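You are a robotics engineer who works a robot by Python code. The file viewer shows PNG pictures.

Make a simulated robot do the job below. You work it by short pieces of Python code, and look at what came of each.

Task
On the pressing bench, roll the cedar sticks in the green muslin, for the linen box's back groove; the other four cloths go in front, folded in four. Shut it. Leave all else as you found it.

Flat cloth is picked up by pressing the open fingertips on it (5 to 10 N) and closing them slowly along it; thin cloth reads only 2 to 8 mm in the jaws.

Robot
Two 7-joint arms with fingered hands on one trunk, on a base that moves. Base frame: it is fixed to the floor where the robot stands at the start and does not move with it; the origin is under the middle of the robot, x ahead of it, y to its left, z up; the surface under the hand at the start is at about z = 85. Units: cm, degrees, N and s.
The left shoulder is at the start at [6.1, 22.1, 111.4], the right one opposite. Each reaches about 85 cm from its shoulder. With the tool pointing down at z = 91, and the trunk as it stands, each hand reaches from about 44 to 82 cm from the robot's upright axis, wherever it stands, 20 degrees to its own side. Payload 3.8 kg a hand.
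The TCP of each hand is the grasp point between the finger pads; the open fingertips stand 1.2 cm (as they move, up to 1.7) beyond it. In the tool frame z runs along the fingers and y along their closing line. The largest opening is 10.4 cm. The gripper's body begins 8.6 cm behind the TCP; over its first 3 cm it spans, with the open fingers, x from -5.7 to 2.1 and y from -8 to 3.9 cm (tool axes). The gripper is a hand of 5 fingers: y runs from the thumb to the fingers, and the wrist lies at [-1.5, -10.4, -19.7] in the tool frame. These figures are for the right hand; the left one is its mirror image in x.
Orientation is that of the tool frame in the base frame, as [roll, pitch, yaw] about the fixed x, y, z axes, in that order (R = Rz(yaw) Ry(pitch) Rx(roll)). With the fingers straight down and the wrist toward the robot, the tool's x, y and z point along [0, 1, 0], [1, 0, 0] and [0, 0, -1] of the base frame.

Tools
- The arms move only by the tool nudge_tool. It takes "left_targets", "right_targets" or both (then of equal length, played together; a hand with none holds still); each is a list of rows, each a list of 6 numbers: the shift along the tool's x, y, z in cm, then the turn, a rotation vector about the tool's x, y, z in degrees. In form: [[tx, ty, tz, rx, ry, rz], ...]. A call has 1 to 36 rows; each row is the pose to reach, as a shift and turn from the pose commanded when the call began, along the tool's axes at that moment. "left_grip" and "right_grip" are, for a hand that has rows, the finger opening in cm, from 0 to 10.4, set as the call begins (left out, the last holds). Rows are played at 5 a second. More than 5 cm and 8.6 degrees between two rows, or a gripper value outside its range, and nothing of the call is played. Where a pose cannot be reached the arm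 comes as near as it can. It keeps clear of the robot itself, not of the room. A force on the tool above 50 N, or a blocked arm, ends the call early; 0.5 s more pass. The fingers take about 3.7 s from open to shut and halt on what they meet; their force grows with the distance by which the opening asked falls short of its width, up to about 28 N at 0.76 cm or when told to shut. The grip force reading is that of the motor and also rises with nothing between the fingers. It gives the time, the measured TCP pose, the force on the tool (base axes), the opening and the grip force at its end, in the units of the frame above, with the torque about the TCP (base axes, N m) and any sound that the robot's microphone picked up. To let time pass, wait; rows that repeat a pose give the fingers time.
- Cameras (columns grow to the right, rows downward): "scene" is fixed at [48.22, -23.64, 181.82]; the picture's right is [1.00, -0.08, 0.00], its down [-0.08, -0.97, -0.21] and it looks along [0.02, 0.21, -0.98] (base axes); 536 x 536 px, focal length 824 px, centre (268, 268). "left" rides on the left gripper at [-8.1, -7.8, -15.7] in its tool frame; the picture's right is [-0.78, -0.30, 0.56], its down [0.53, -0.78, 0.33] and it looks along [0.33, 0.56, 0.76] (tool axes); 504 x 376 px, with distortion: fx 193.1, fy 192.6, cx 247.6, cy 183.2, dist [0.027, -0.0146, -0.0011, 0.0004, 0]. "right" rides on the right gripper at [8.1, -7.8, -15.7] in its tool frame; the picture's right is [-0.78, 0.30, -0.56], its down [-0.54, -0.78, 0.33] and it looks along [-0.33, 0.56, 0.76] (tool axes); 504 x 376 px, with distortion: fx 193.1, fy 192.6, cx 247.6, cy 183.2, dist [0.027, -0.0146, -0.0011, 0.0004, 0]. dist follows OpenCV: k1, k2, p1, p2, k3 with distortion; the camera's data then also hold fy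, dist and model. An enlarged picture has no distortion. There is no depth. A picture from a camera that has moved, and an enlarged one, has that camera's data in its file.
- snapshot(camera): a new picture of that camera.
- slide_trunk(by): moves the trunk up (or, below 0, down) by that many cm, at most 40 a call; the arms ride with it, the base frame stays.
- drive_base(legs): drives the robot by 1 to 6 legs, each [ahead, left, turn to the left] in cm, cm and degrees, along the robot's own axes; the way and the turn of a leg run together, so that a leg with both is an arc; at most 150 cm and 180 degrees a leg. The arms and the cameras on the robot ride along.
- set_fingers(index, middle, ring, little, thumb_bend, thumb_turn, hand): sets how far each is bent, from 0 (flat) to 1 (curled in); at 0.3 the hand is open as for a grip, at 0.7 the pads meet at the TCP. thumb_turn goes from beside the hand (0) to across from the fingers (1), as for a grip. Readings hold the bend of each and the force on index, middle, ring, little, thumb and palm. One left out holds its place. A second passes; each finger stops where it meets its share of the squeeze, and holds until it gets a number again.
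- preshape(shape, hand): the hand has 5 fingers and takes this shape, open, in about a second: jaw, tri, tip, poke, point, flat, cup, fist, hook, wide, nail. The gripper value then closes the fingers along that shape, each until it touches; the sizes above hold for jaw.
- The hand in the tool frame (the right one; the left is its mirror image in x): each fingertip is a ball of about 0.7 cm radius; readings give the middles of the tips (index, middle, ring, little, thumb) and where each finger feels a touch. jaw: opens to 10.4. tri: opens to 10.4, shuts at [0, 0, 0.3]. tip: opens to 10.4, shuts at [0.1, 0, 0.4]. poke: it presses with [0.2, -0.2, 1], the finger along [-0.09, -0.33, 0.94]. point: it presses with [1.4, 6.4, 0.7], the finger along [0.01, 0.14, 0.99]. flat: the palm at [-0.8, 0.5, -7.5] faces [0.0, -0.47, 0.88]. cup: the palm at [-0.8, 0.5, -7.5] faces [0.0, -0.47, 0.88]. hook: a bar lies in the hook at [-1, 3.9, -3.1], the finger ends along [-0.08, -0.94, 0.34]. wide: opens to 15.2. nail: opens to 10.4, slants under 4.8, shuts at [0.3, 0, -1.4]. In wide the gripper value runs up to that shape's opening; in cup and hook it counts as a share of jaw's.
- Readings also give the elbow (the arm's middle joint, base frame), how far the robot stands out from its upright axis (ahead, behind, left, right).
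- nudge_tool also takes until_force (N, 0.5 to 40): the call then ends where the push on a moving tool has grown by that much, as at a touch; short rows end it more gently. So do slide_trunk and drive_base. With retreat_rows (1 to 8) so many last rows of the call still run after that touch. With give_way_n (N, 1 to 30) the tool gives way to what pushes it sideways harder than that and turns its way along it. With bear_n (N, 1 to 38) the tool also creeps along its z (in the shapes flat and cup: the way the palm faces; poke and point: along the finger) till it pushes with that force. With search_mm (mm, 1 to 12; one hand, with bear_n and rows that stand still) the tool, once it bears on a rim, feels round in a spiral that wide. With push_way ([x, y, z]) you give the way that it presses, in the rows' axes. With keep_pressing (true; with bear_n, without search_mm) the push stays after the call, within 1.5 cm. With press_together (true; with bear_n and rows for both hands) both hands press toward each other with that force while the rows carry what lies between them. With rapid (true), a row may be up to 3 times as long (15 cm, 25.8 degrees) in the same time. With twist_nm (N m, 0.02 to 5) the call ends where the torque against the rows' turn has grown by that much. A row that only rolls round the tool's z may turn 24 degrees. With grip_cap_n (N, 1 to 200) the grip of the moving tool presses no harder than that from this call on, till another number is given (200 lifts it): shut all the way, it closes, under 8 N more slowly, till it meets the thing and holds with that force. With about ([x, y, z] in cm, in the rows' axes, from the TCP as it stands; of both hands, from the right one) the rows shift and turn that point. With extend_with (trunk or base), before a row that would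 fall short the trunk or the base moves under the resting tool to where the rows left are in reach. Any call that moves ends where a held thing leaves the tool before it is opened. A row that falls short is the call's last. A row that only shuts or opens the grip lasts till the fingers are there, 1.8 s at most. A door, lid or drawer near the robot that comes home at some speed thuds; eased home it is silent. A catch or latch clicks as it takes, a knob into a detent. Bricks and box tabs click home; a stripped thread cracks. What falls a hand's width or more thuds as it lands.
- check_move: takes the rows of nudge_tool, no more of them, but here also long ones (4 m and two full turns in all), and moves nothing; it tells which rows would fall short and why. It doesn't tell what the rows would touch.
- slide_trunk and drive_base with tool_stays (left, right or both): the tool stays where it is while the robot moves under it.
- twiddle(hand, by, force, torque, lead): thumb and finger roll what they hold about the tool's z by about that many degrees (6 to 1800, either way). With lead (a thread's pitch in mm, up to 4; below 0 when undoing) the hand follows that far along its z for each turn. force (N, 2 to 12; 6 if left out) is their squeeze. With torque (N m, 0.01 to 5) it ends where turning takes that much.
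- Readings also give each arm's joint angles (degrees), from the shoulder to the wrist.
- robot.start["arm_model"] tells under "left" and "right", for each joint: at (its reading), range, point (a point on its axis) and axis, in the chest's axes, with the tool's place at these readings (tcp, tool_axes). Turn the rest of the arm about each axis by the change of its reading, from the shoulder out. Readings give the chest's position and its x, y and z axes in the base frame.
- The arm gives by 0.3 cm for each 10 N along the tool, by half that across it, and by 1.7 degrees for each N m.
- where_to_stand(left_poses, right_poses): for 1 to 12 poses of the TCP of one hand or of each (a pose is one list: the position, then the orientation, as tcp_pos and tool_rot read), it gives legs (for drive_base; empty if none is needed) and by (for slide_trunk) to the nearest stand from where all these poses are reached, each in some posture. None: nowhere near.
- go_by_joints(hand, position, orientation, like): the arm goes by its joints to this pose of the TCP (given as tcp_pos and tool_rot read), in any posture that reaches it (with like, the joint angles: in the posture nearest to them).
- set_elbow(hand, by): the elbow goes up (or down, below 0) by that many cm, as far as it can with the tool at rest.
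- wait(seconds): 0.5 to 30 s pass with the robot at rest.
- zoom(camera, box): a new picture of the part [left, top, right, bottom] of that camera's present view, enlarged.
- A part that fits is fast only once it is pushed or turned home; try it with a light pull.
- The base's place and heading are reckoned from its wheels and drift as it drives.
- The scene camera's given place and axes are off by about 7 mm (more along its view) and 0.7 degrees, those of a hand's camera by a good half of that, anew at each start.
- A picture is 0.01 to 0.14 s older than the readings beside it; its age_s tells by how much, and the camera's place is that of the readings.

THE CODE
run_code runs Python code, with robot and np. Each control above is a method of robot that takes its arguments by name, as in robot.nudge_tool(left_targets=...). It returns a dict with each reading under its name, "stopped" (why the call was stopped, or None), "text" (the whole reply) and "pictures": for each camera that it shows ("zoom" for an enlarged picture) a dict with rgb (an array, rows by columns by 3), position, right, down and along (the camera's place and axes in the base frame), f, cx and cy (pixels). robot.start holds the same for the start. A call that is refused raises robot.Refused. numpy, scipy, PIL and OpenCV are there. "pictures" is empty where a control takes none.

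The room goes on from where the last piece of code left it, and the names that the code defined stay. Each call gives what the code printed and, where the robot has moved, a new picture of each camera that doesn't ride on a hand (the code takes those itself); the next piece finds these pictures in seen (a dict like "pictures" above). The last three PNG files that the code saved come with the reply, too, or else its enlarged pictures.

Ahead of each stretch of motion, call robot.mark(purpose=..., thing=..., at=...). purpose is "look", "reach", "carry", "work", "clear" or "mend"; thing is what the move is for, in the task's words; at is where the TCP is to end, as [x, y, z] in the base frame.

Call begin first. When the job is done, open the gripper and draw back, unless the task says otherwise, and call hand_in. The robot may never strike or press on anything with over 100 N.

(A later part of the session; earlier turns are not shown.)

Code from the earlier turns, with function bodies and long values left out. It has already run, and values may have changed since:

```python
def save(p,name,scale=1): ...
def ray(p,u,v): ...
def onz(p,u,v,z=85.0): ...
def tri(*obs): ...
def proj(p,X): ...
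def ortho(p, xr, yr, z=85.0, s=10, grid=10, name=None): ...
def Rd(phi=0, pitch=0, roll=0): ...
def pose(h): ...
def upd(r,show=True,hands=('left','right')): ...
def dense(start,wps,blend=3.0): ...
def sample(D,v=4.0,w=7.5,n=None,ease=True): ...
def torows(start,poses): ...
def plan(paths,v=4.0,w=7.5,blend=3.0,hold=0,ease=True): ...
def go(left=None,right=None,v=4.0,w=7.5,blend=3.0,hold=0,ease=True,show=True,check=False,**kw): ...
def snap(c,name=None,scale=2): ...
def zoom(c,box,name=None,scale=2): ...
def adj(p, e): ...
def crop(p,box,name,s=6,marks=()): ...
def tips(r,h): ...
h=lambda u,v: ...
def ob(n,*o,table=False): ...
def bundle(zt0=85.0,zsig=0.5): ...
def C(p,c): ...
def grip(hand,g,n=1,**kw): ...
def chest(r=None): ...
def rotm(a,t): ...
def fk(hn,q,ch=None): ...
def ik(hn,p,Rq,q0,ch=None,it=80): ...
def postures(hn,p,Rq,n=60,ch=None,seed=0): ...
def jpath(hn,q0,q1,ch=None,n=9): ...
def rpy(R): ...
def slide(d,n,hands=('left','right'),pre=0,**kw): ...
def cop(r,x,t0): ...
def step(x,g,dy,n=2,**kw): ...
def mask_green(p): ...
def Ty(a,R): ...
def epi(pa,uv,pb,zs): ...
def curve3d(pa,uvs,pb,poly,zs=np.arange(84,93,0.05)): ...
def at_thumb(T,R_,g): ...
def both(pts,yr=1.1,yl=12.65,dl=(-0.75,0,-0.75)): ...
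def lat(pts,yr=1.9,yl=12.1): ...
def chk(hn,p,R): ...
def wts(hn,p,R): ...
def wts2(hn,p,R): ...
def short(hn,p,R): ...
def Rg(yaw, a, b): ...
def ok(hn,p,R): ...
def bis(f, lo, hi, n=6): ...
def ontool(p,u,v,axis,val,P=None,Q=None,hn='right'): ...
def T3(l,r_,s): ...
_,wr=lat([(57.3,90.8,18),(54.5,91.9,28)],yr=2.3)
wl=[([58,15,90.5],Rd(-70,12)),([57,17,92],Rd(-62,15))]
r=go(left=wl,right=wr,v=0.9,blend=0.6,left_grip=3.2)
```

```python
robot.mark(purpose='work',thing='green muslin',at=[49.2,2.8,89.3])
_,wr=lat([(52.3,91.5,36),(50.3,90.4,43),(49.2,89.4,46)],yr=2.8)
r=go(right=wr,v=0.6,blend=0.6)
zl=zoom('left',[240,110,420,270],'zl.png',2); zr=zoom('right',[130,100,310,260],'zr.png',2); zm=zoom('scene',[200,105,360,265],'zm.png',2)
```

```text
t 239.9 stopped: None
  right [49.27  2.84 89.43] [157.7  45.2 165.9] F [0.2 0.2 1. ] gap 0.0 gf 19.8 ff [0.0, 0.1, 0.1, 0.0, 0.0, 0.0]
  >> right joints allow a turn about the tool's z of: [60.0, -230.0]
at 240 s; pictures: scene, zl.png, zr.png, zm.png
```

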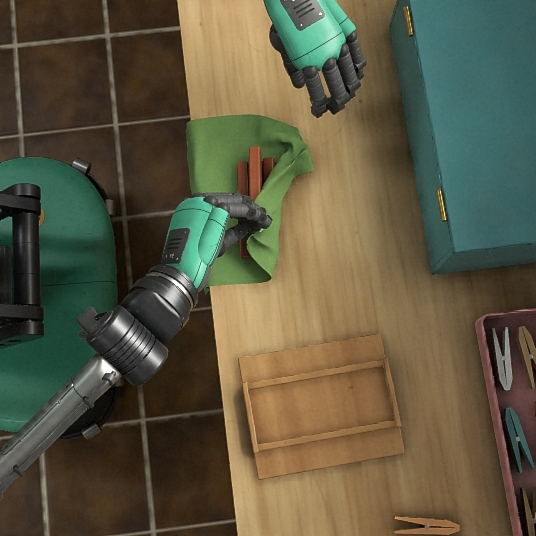

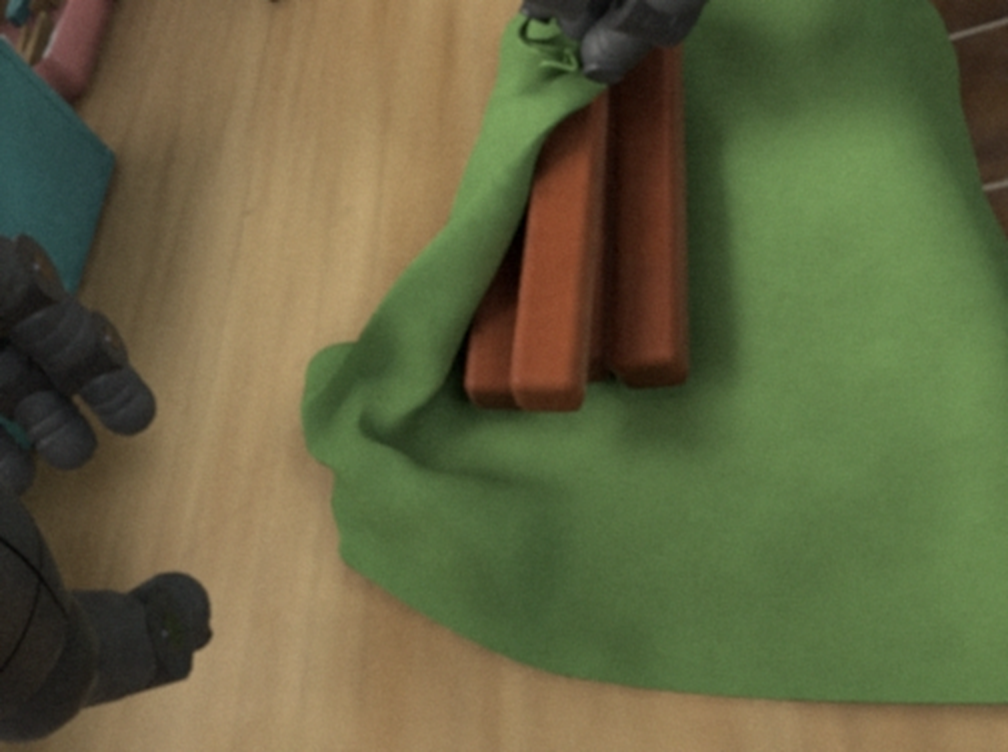

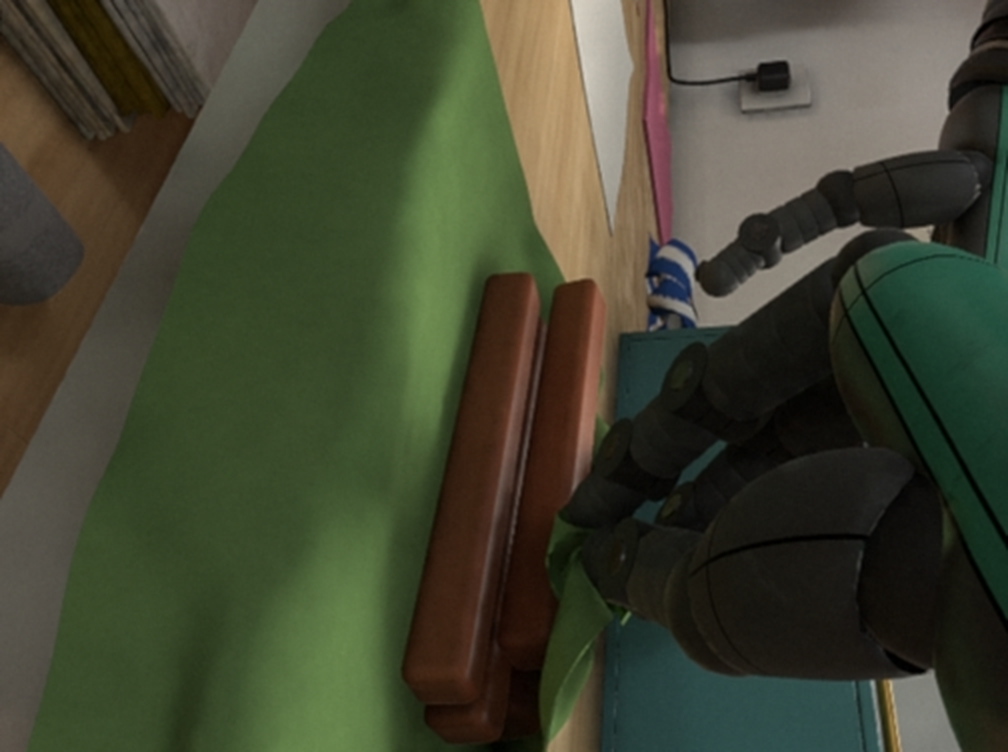

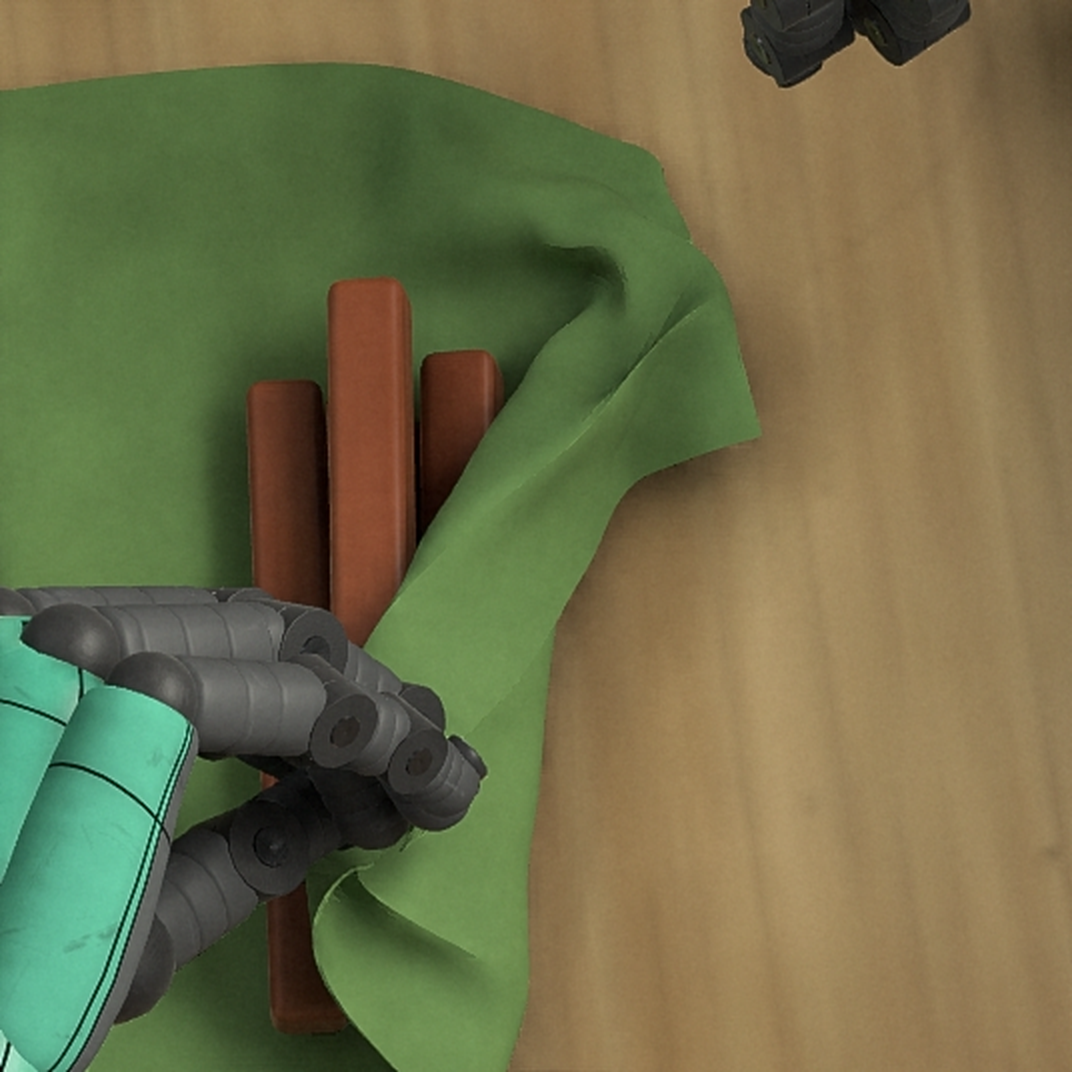

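```python
pL=C(zl,'left'); pm=C(zm,'scene')
print('lobe tip',T3((308,362),None,(760,436)))
print('notch',T3((357,343),None,(635,482)))
print('fold mid',T3((318,458),None,(715,268)))
print('fold end',T3((343,558),None,(655,155)))
print('pucker',T3((362,422),None,(622,275)))
print('B end',T3((545,388),None,(368,281)))
print('D end',T3((490,385),None,(458,353)))
print('A end',T3((650,368),None,(285,383)))
for u,v in ((760,436),(635,482),(715,268),(655,155),(690,380),(670,220)): print((u,v),onz(pm,u/2,v/2,86).round(1))
zl2=zoom('left',[285,165,345,240],'zl2.png',2)
```

```text
lobe tip (array([57.53,  9.73, 85.9 ]), [0.23, 0.23])
notch (array([55.57,  9.24, 85.92]), [0.21, 0.21])
fold mid (array([56.89, 12.95, 85.86]), [0.38, 0.38])
fold end (array([56.08, 15.52, 85.2 ]), [0.33, 0.33])
pucker (array([55.11, 12.58, 86.9 ]), [0.34, 0.34])
B end (array([50.48, 12.6 , 87.61]), [0.33, 0.33])
D end (array([52.09, 11.57, 86.38]), [0.28, 0.28])
A end (array([48.83, 11.39, 86.01]), [0.36, 0.36])
(760, 436) [57.7  9.8 86. ]
(635, 482) [55.4  9.1 86. ]
(715, 268) [57.2 13.1 86. ]
(655, 155) [56.3 15.4 86. ]
(690, 380) [56.5 11.  86. ]
(670, 220) [56.5 14.1 86. ]
at 240 s; pictures: zl2.png
```

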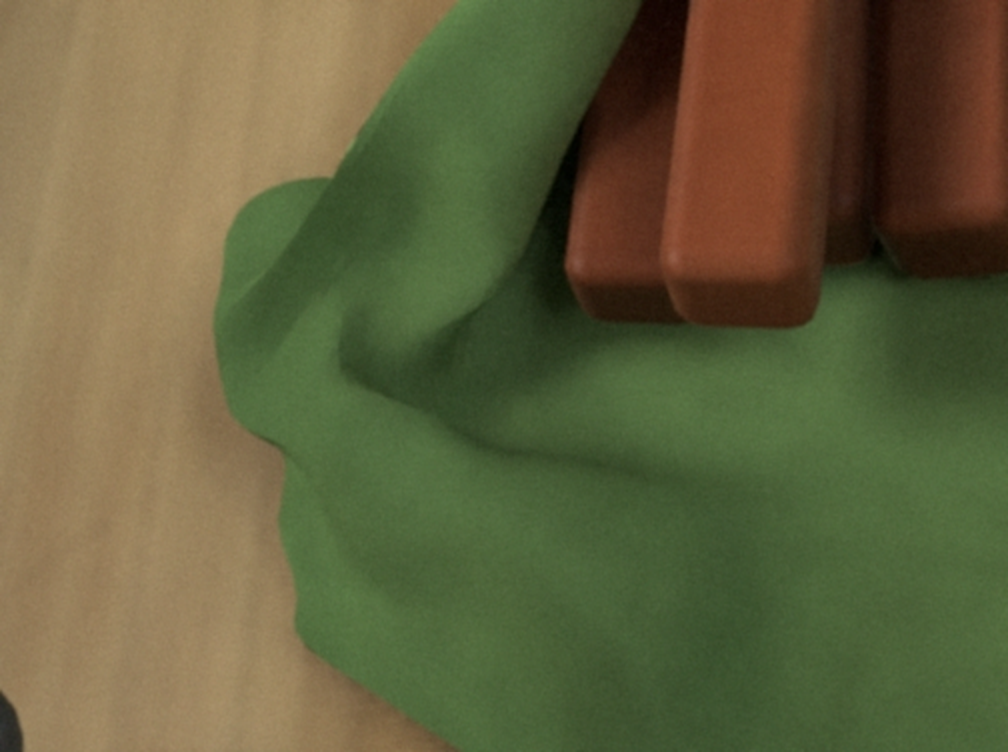

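```python
robot.mark(purpose='reach',thing='green muslin',at=[55.95,12.7,86.0])
wl=[([56.0,13.2,89.3],Rd(-70,2)),([55.95,12.7,86.6],Rd(-70))]
c=go(left=wl,check=True)
r=go(left=wl,v=1.2,blend=0.8)
r=slide([0,0,0],4,hands=('left',),bear_n=6.5)
zl=zoom('left',[190,130,370,290],'zl.png',2)
print(tips(r,'left'))
```

```text
4 rows: every row is in reach
left fingertips at the last pose, as now bent (base frame): [[56.2, 10.3, 86.2], [57.9, 10.9, 86.2], [59.3, 11.5, 86.6], [60.8, 11.8, 87.8], [55.2, 14.9, 86.3]]
t 242.0 stopped: None
  left [56.01 12.68 86.62] [179.9   0.3  20. ] F [ 0.2 -0.4  0.3] gap 3.14 gf 0.1 ff [0.1, 0.0, 0.0, 0.0, 0.0, 0.1]
  >> left joints allow a turn about the tool's z of: [50.0, -160.0]
t 242.9 stopped: None
  left [56.02 12.64 86.05] [179.5   0.1  20. ] F [0.5 0.3 6.7] gap 3.14 gf 0.1 ff [0.0, 0.0, 0.0, 0.1, 0.4, 0.0]
  >> left joints allow a turn about the tool's z of: [50.0, -160.0]
   torque left [-0.06, 0.03, -0.02] [None, None, None, None, [-0.36, -2.85, 1.15]]
[[56.19 10.35 85.63]
 [57.89 10.9  85.62]
 [59.38 11.39 86.07]
 [60.77 11.76 87.25]
 [55.19 14.85 85.76]]
at 243 s; pictures: scene, zl.png
```

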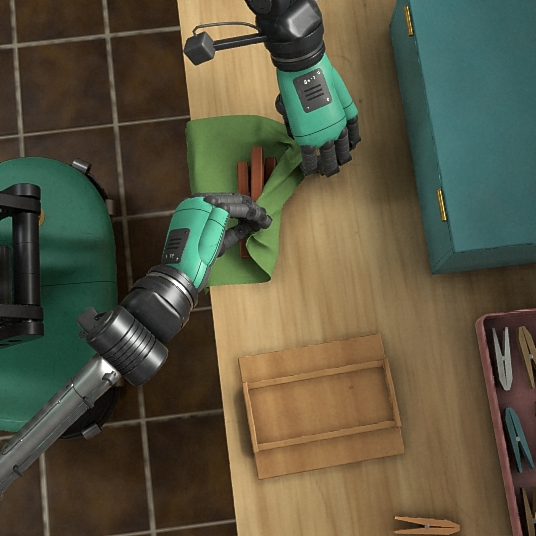

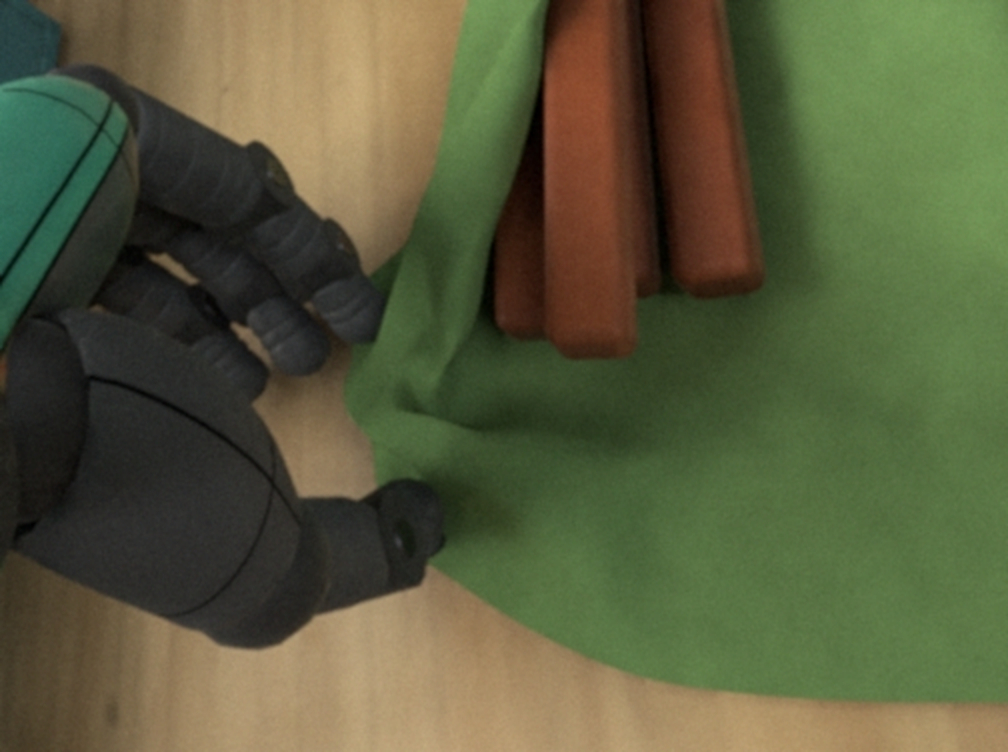

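```python
r=upd(robot.nudge_tool(left_targets=[[-0.3*min(i+1,6)/6,0,0,0,0,0] for i in range(10)],left_grip=0,grip_cap_n=7,bear_n=6.5),True,('left',))
r=grip('left',0,2,grip_cap_n=20)
print(r['left_fingertips'])
zl=zoom('left',[190,130,370,290],'zl.png',2)
robot.mark(purpose='work',thing='green muslin',at=[48.6,13,88.8])
r=go(left=[([55.4,12.8,88.3],Ty(8,Rd(-72,6)))],v=0.8)
zl2=zoom('left',[190,130,370,290],'zl2.png',2); zm=zoom('scene',[200,105,360,265],'zm.png',2)
```

```text
t 246.7 stopped: None
  left [55.8  12.52 86.11] [179.6  -0.2  20.2] F [ 1.5 -1.2  5.8] gap 0.0 gf 7.2 ff [0.0, 0.0, 0.0, 0.0, 0.0, 0.0]
  >> left joints allow a turn about the tool's z of: [50.0, -160.0]
t 247.4 stopped: None
  left [55.68 12.45 86.12] [179.6  -0.1  20.1] F [-1.5 -0.3  7.4] gap 0.0 gf 19.6 ff [0.1, 0.0, 0.0, 0.0, 0.1, 0.0]
  >> left joints allow a turn about the tool's z of: [50.0, -160.0]
[[-0.39, 0.73, 0.5], [0.93, 0.03, 0.3], [2.85, -0.13, 0.06], [4.32, 0.09, -1.18], [0.33, -0.52, 0.3]]
t 248.7 stopped: None
  left [55.46 12.91 87.95] [172.   -7.6  18.1] F [ 0.2 -0.5  0. ] gap 0.0 gf 19.8 ff [0.1, 0.1, 0.1, 0.0, 0.0, 0.0]
  >> left joints allow a turn about the tool's z of: [90.0, -210.0]
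at 249 s; pictures: scene, zl.png, zl2.png, zm.png
```

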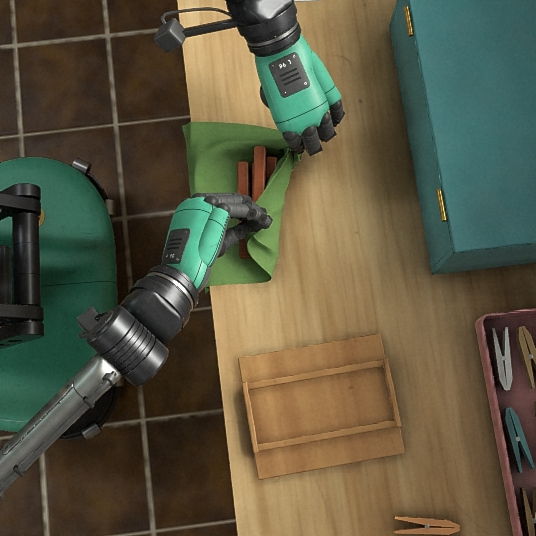

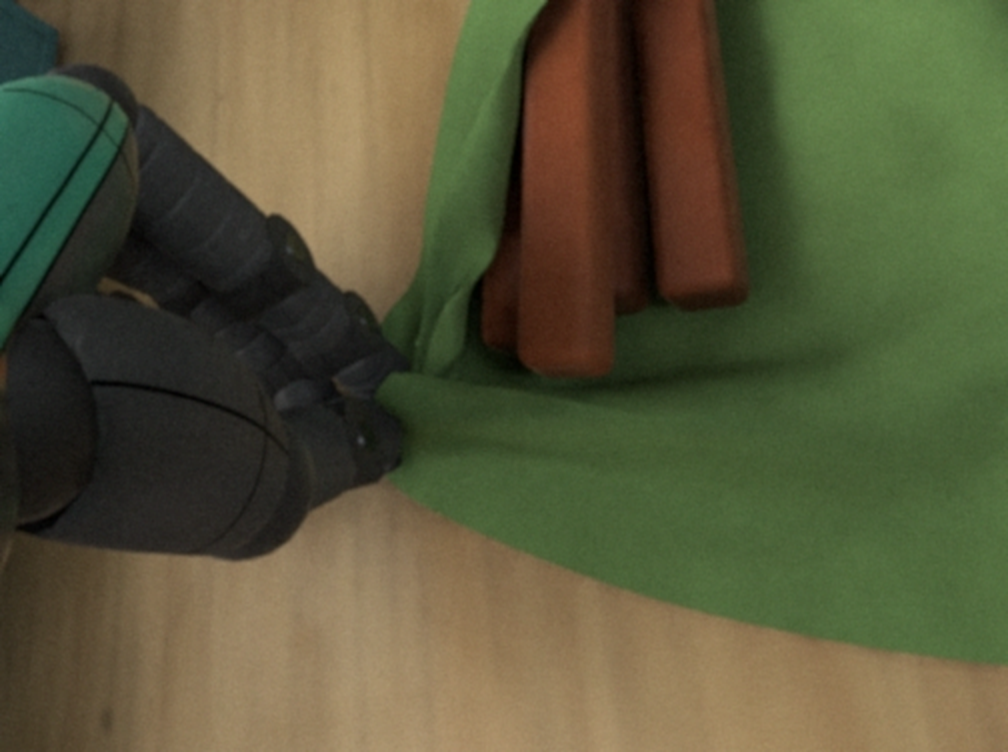

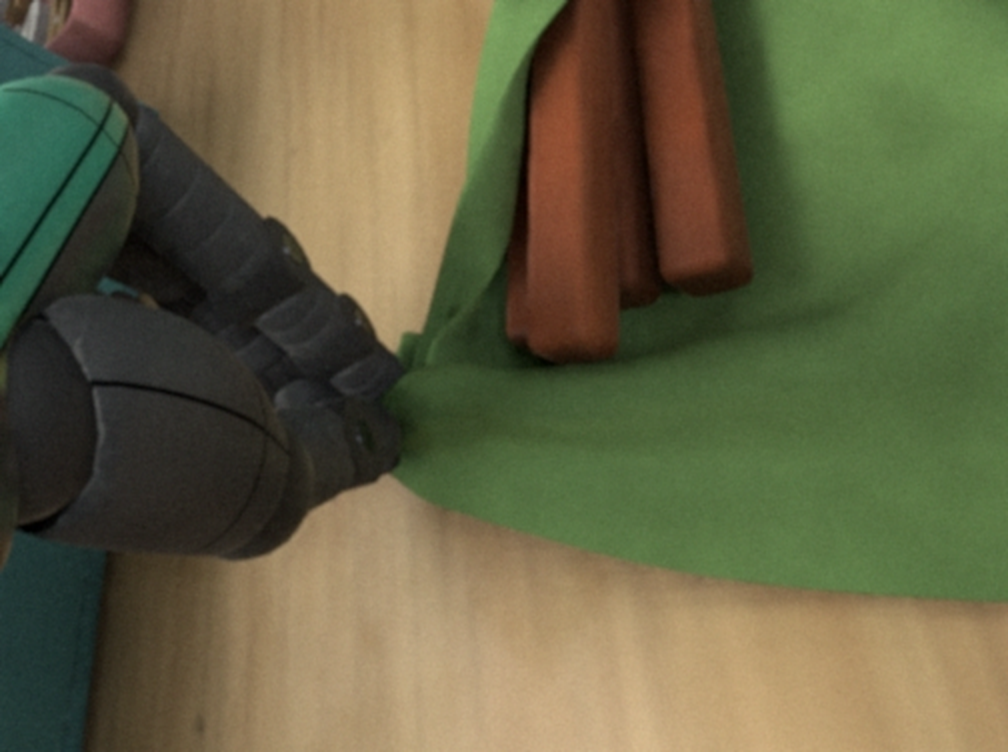

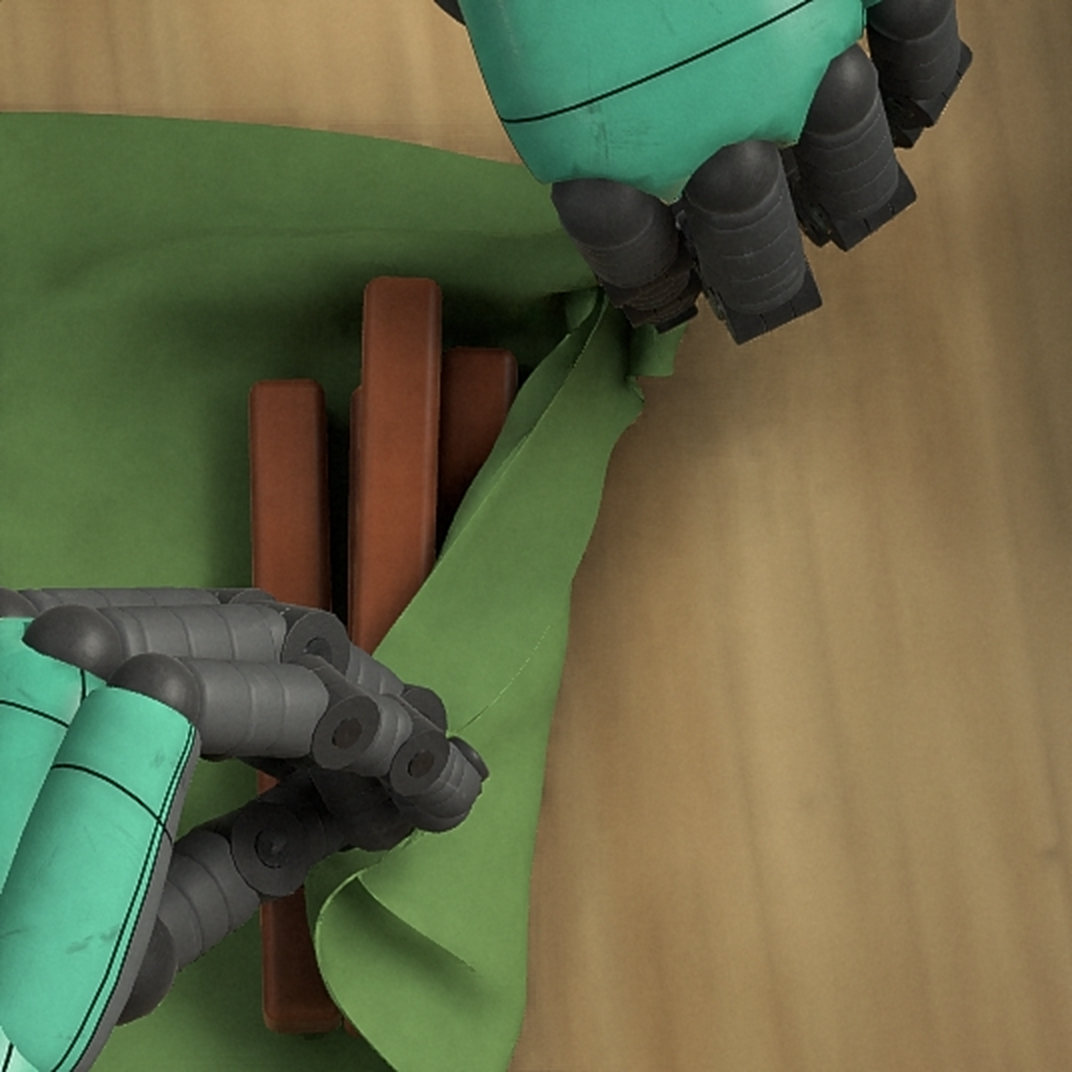

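```python
wl=[([x,y,z],Ty(a,Rd(-76,10))) for x,y,z,a in ((54.2,13.5,89.8,18),(52.0,14.0,90.2,30),(49.7,14.2,89.2,42))]
c=go(left=wl,check=True)
r=go(left=wl,v=0.6,blend=0.6)
zl=zoom('left',[200,100,400,290],'zl.png',2); zr=zoom('right',[130,100,330,290],'zr.png',2); zm=zoom('scene',[180,105,360,295],'zm.png',2)
```

```text
7 rows: every row is in reach
left fingertips at the last pose, as now bent (base frame): [[49.8, 13.4, 88.8], [50.6, 14.3, 89.6], [51.8, 15.0, 90.9], [51.9, 15.4, 92.8], [50.1, 14.7, 89.0]]
t 251.6 stopped: None
  left [49.63 14.24 89.17] [157.4 -40.2  18.8] F [ 0.8 -0.5  0.2] gap 0.0 gf 19.7 ff [0.0, 0.0, 0.1, 0.0, 0.0, 0.0]
  >> left joints allow a turn about the tool's z of: [240.0, -60.0]
at 252 s; pictures: scene, zl.png, zr.png, zm.png
```

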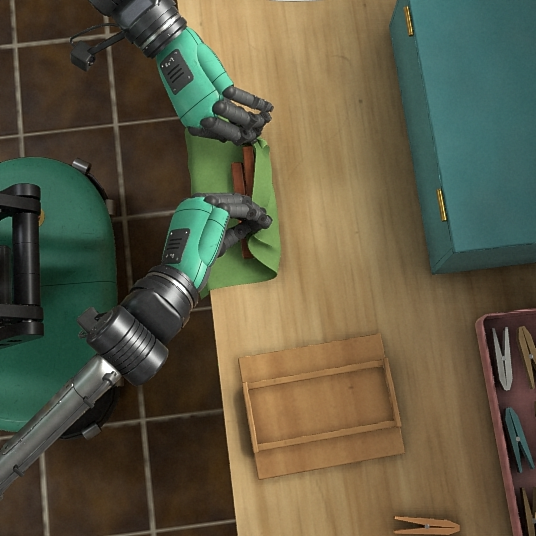

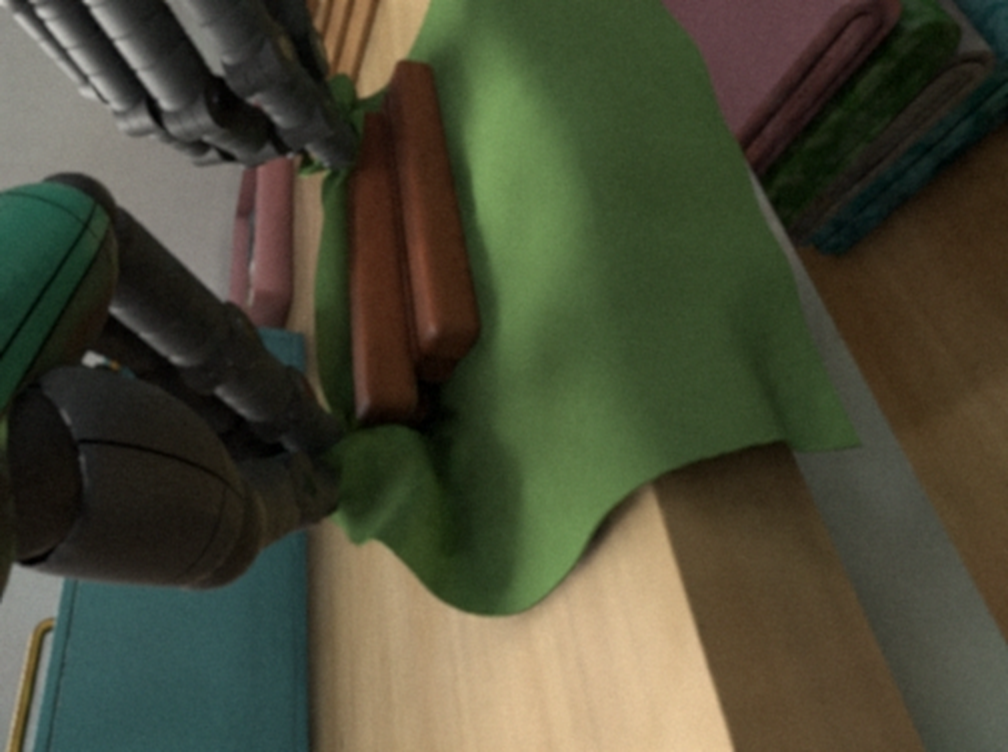

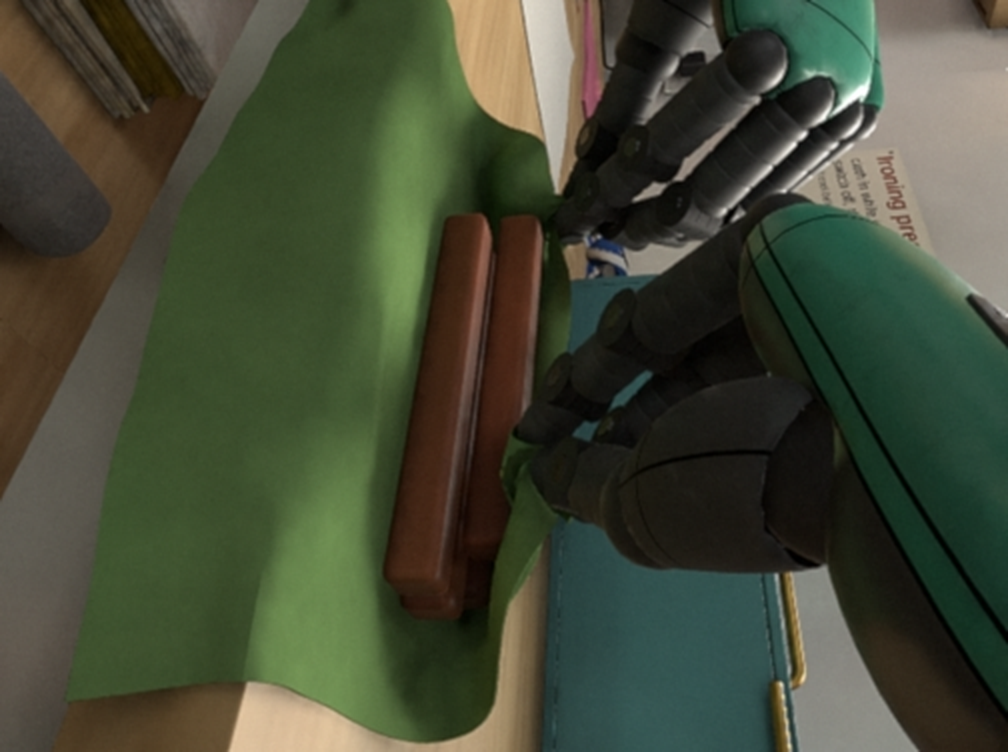

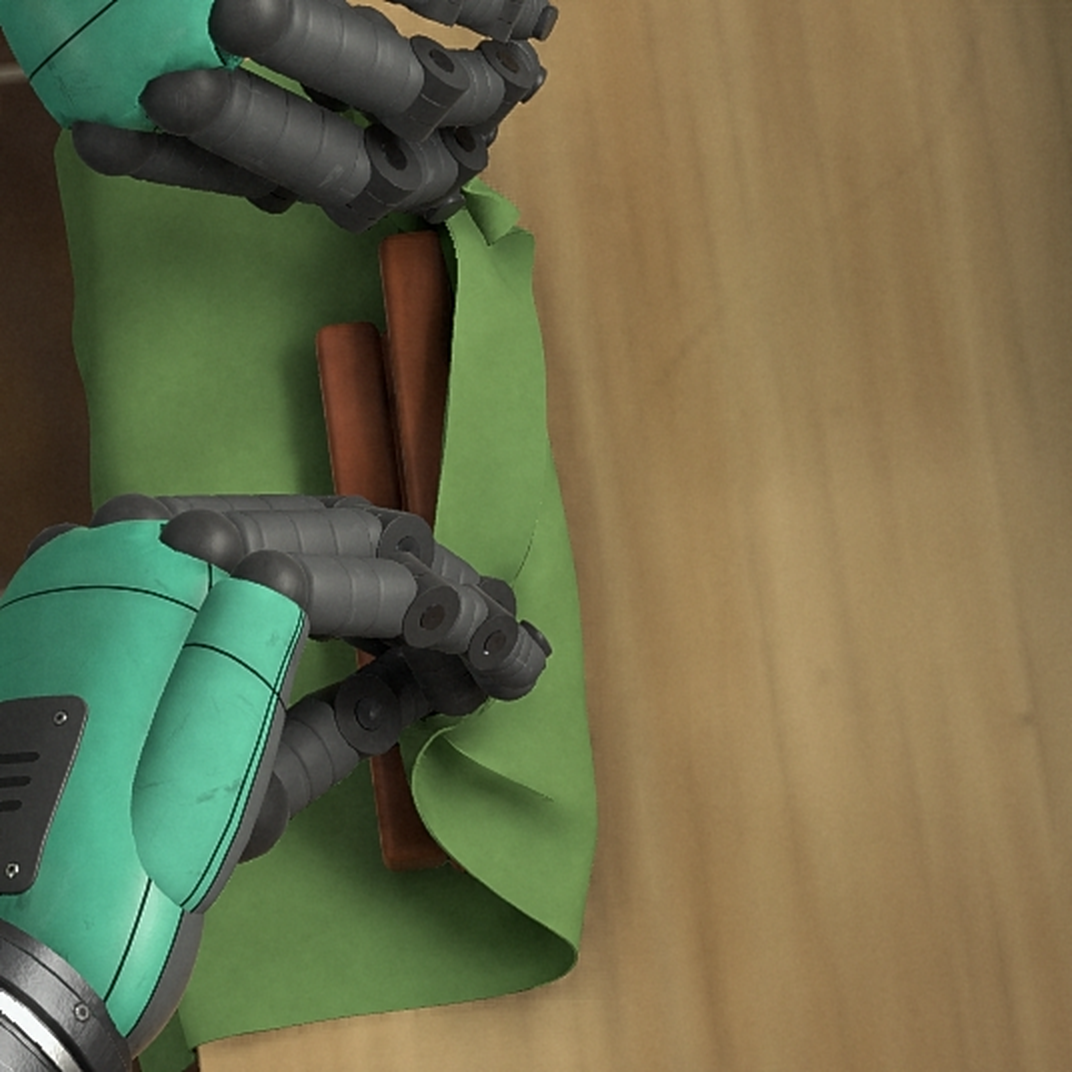

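```python
wr=[([48.2,2.6,89.2],Ty(50,Rd(80,12))),([47.1,2.4,88.5],Ty(54,Rd(80,12)))]
wl=[([48.6,14.5,88.8],Ty(48,Rd(-76,10))),([47.5,14.7,87.8],Ty(52,Rd(-76,10)))]
c=go(left=wl,right=wr,check=True)
r=go(left=wl,right=wr,v=0.5,blend=0.5)
zl=zoom('left',[200,100,400,290],'zl.png',2); zr=zoom('right',[130,100,330,290],'zr.png',2); zm=zoom('scene',[170,105,350,295],'zm.png',2)
```

```text
3 rows: every row is in reach
left fingertips at the last pose, as now bent (base frame): [[47.8, 13.9, 87.5], [48.4, 14.8, 88.4], [49.3, 15.4, 89.9], [49.1, 15.8, 91.8], [48.0, 15.2, 87.7]]
right fingertips at the last pose, as now bent (base frame): [[47.0, 3.6, 87.9], [47.9, 2.1, 89.2], [48.7, 1.9, 90.7], [48.5, 1.6, 92.6], [47.3, 2.4, 88.4]]
t 253.3 stopped: None
  left [47.55 14.68 87.86] [152.6 -50.   22.1] F [ 0.7 -1.2  0.8] gap 0.0 gf 20.0 ff [0.0, 0.0, 0.0, 0.0, 0.0, 0.0]
  right [47.12  2.43 88.55] [154.8  53.2 163.3] F [0.  0.6 0.5] gap 0.0 gf 19.9 ff [0.0, 0.0, 0.0, 0.1, 0.0, 0.0]
  >> left joints allow a turn about the tool's z of: [240.0, -60.0]
  >> right joints allow a turn about the tool's z of: [80.0, -240.0]
at 253 s; pictures: scene, zl.png, zr.png, zm.png
```

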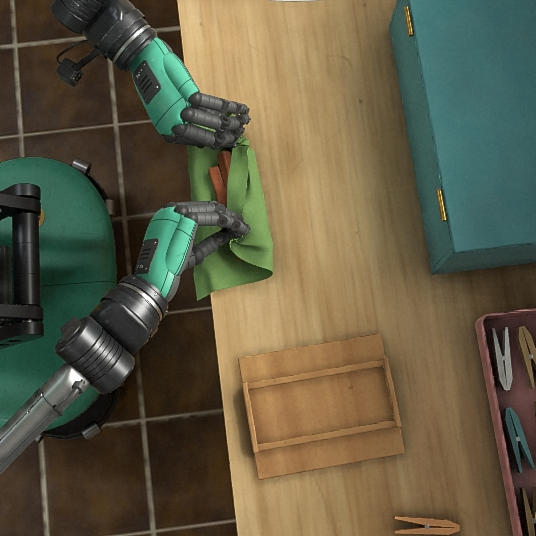

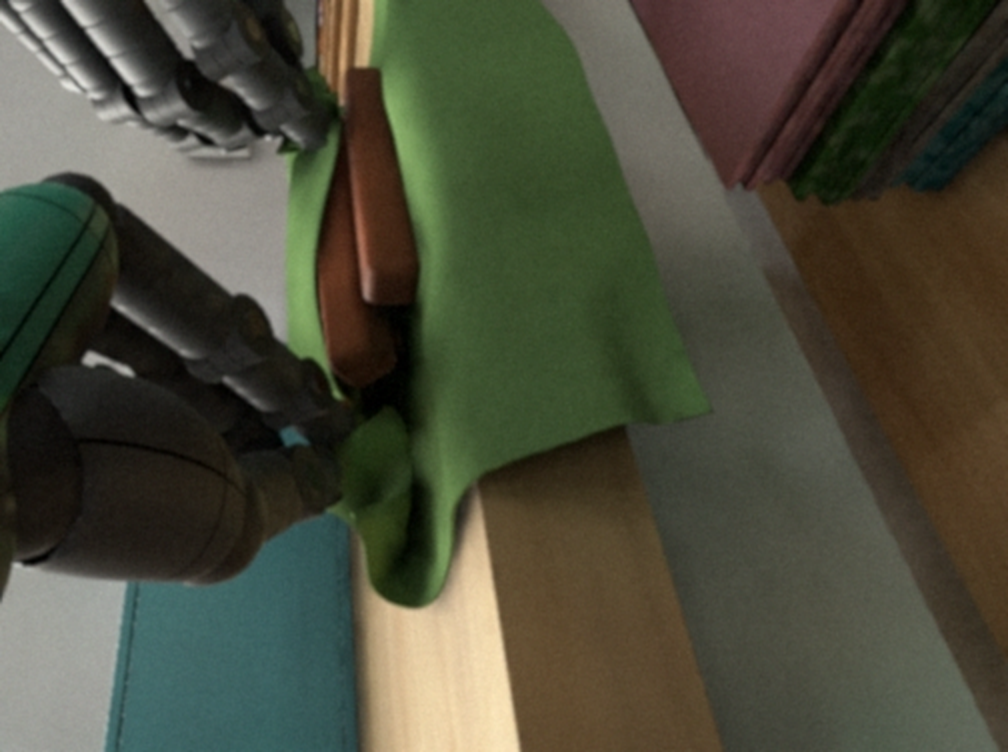

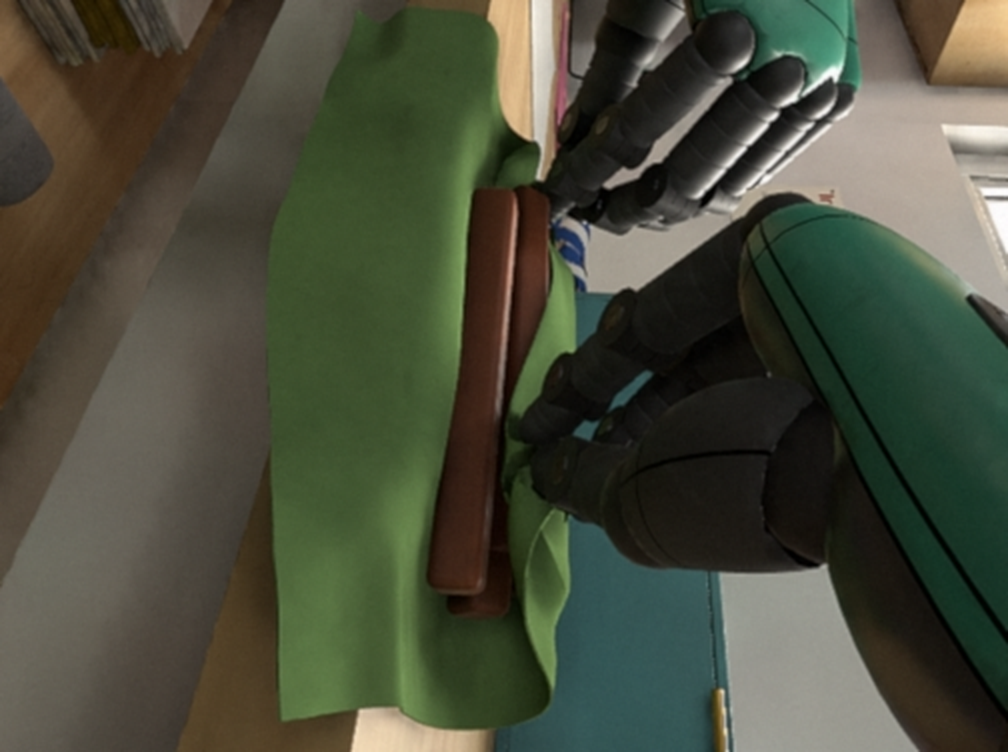

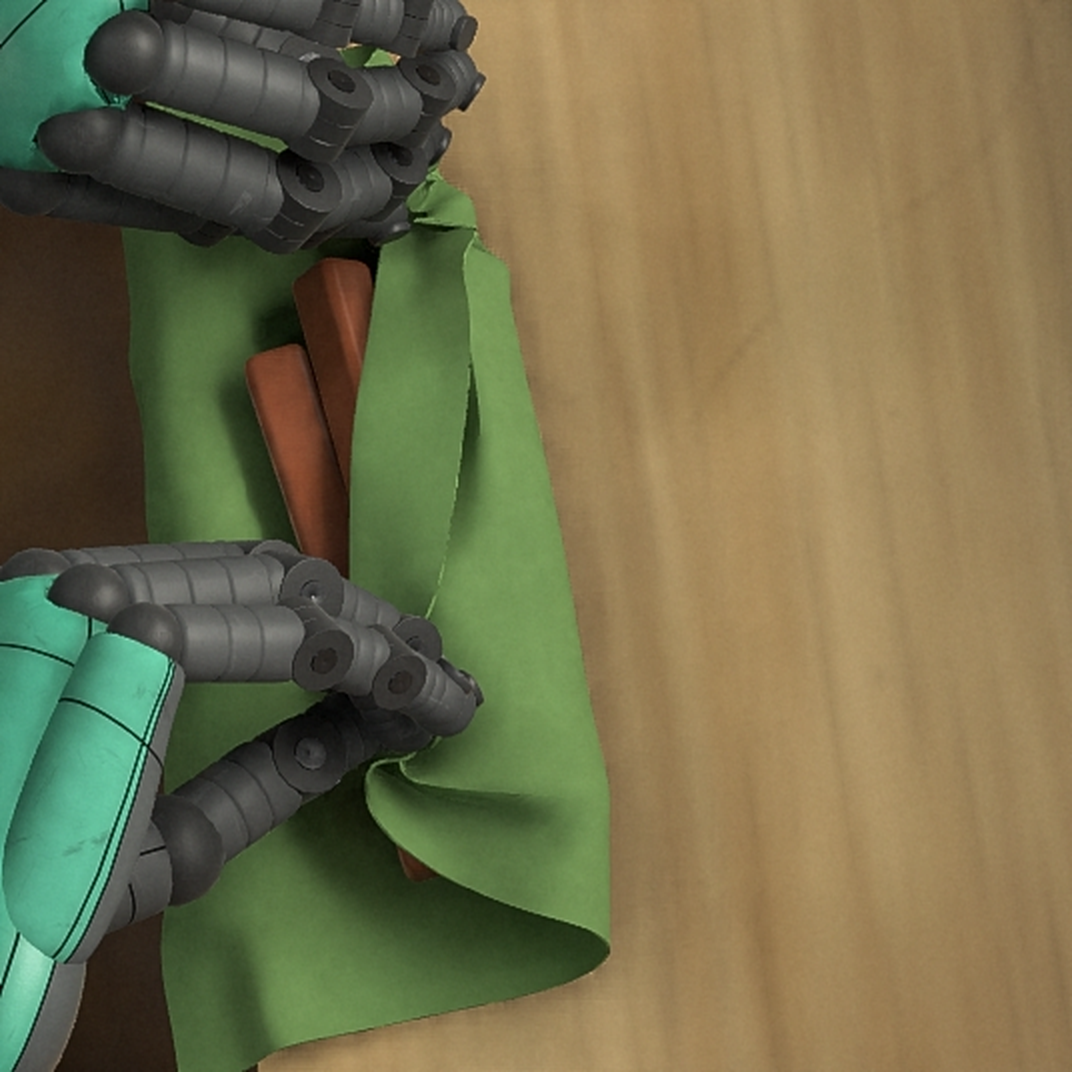

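```python
robot.mark(purpose='mend',thing='green muslin',at=[60.5,2.0,87.3])
R_r=lambda a:Ty(a,Rd(80,min(12,a))); R_l=lambda a:Ty(a,Rd(-76,min(10,a)))
wr=[([49.3,2.4,90.2],R_r(44)),([52.5,2.4,91.0],R_r(30)),([55.8,2.3,89.6],R_r(15)),([57.6,2.2,87.7],R_r(4))]
wl=[([48.3,14.6,88.8],R_l(42)),([50.0,14.5,89.2],R_l(28)),([51.8,14.4,88.3],R_l(14)),([53.2,14.2,86.9],R_l(4))]
r=go(left=wl,right=wr,v=0.8,blend=0.6)
zl=zoom('left',[200,100,420,300],'zl.png',2); zr=zoom('right',[90,100,310,300],'zr.png',2); zm=zoom('scene',[170,105,350,295],'zm.png',2)
```

```text
t 257.3 stopped: None
  left [53.27 14.19 86.8 ] [175.1  -3.8  13.9] F [ 0.8 -1.8  0.7] gap 0.0 gf 19.8 ff [0.1, 0.0, 0.0, 0.0, 0.1, 0.0]
  right [57.56  2.21 87.59] [175.1   3.6 170.3] F [-0.5  1.7  0.2] gap 0.0 gf 19.9 ff [0.1, 0.1, 0.0, 0.0, 0.1, 0.1]
  >> left joints allow a turn about the tool's z of: [100.0, -200.0]
  >> right joints allow a turn about the tool's z of: [190.0, -50.0]
at 257 s; pictures: scene, zl.png, zr.png, zm.png
```

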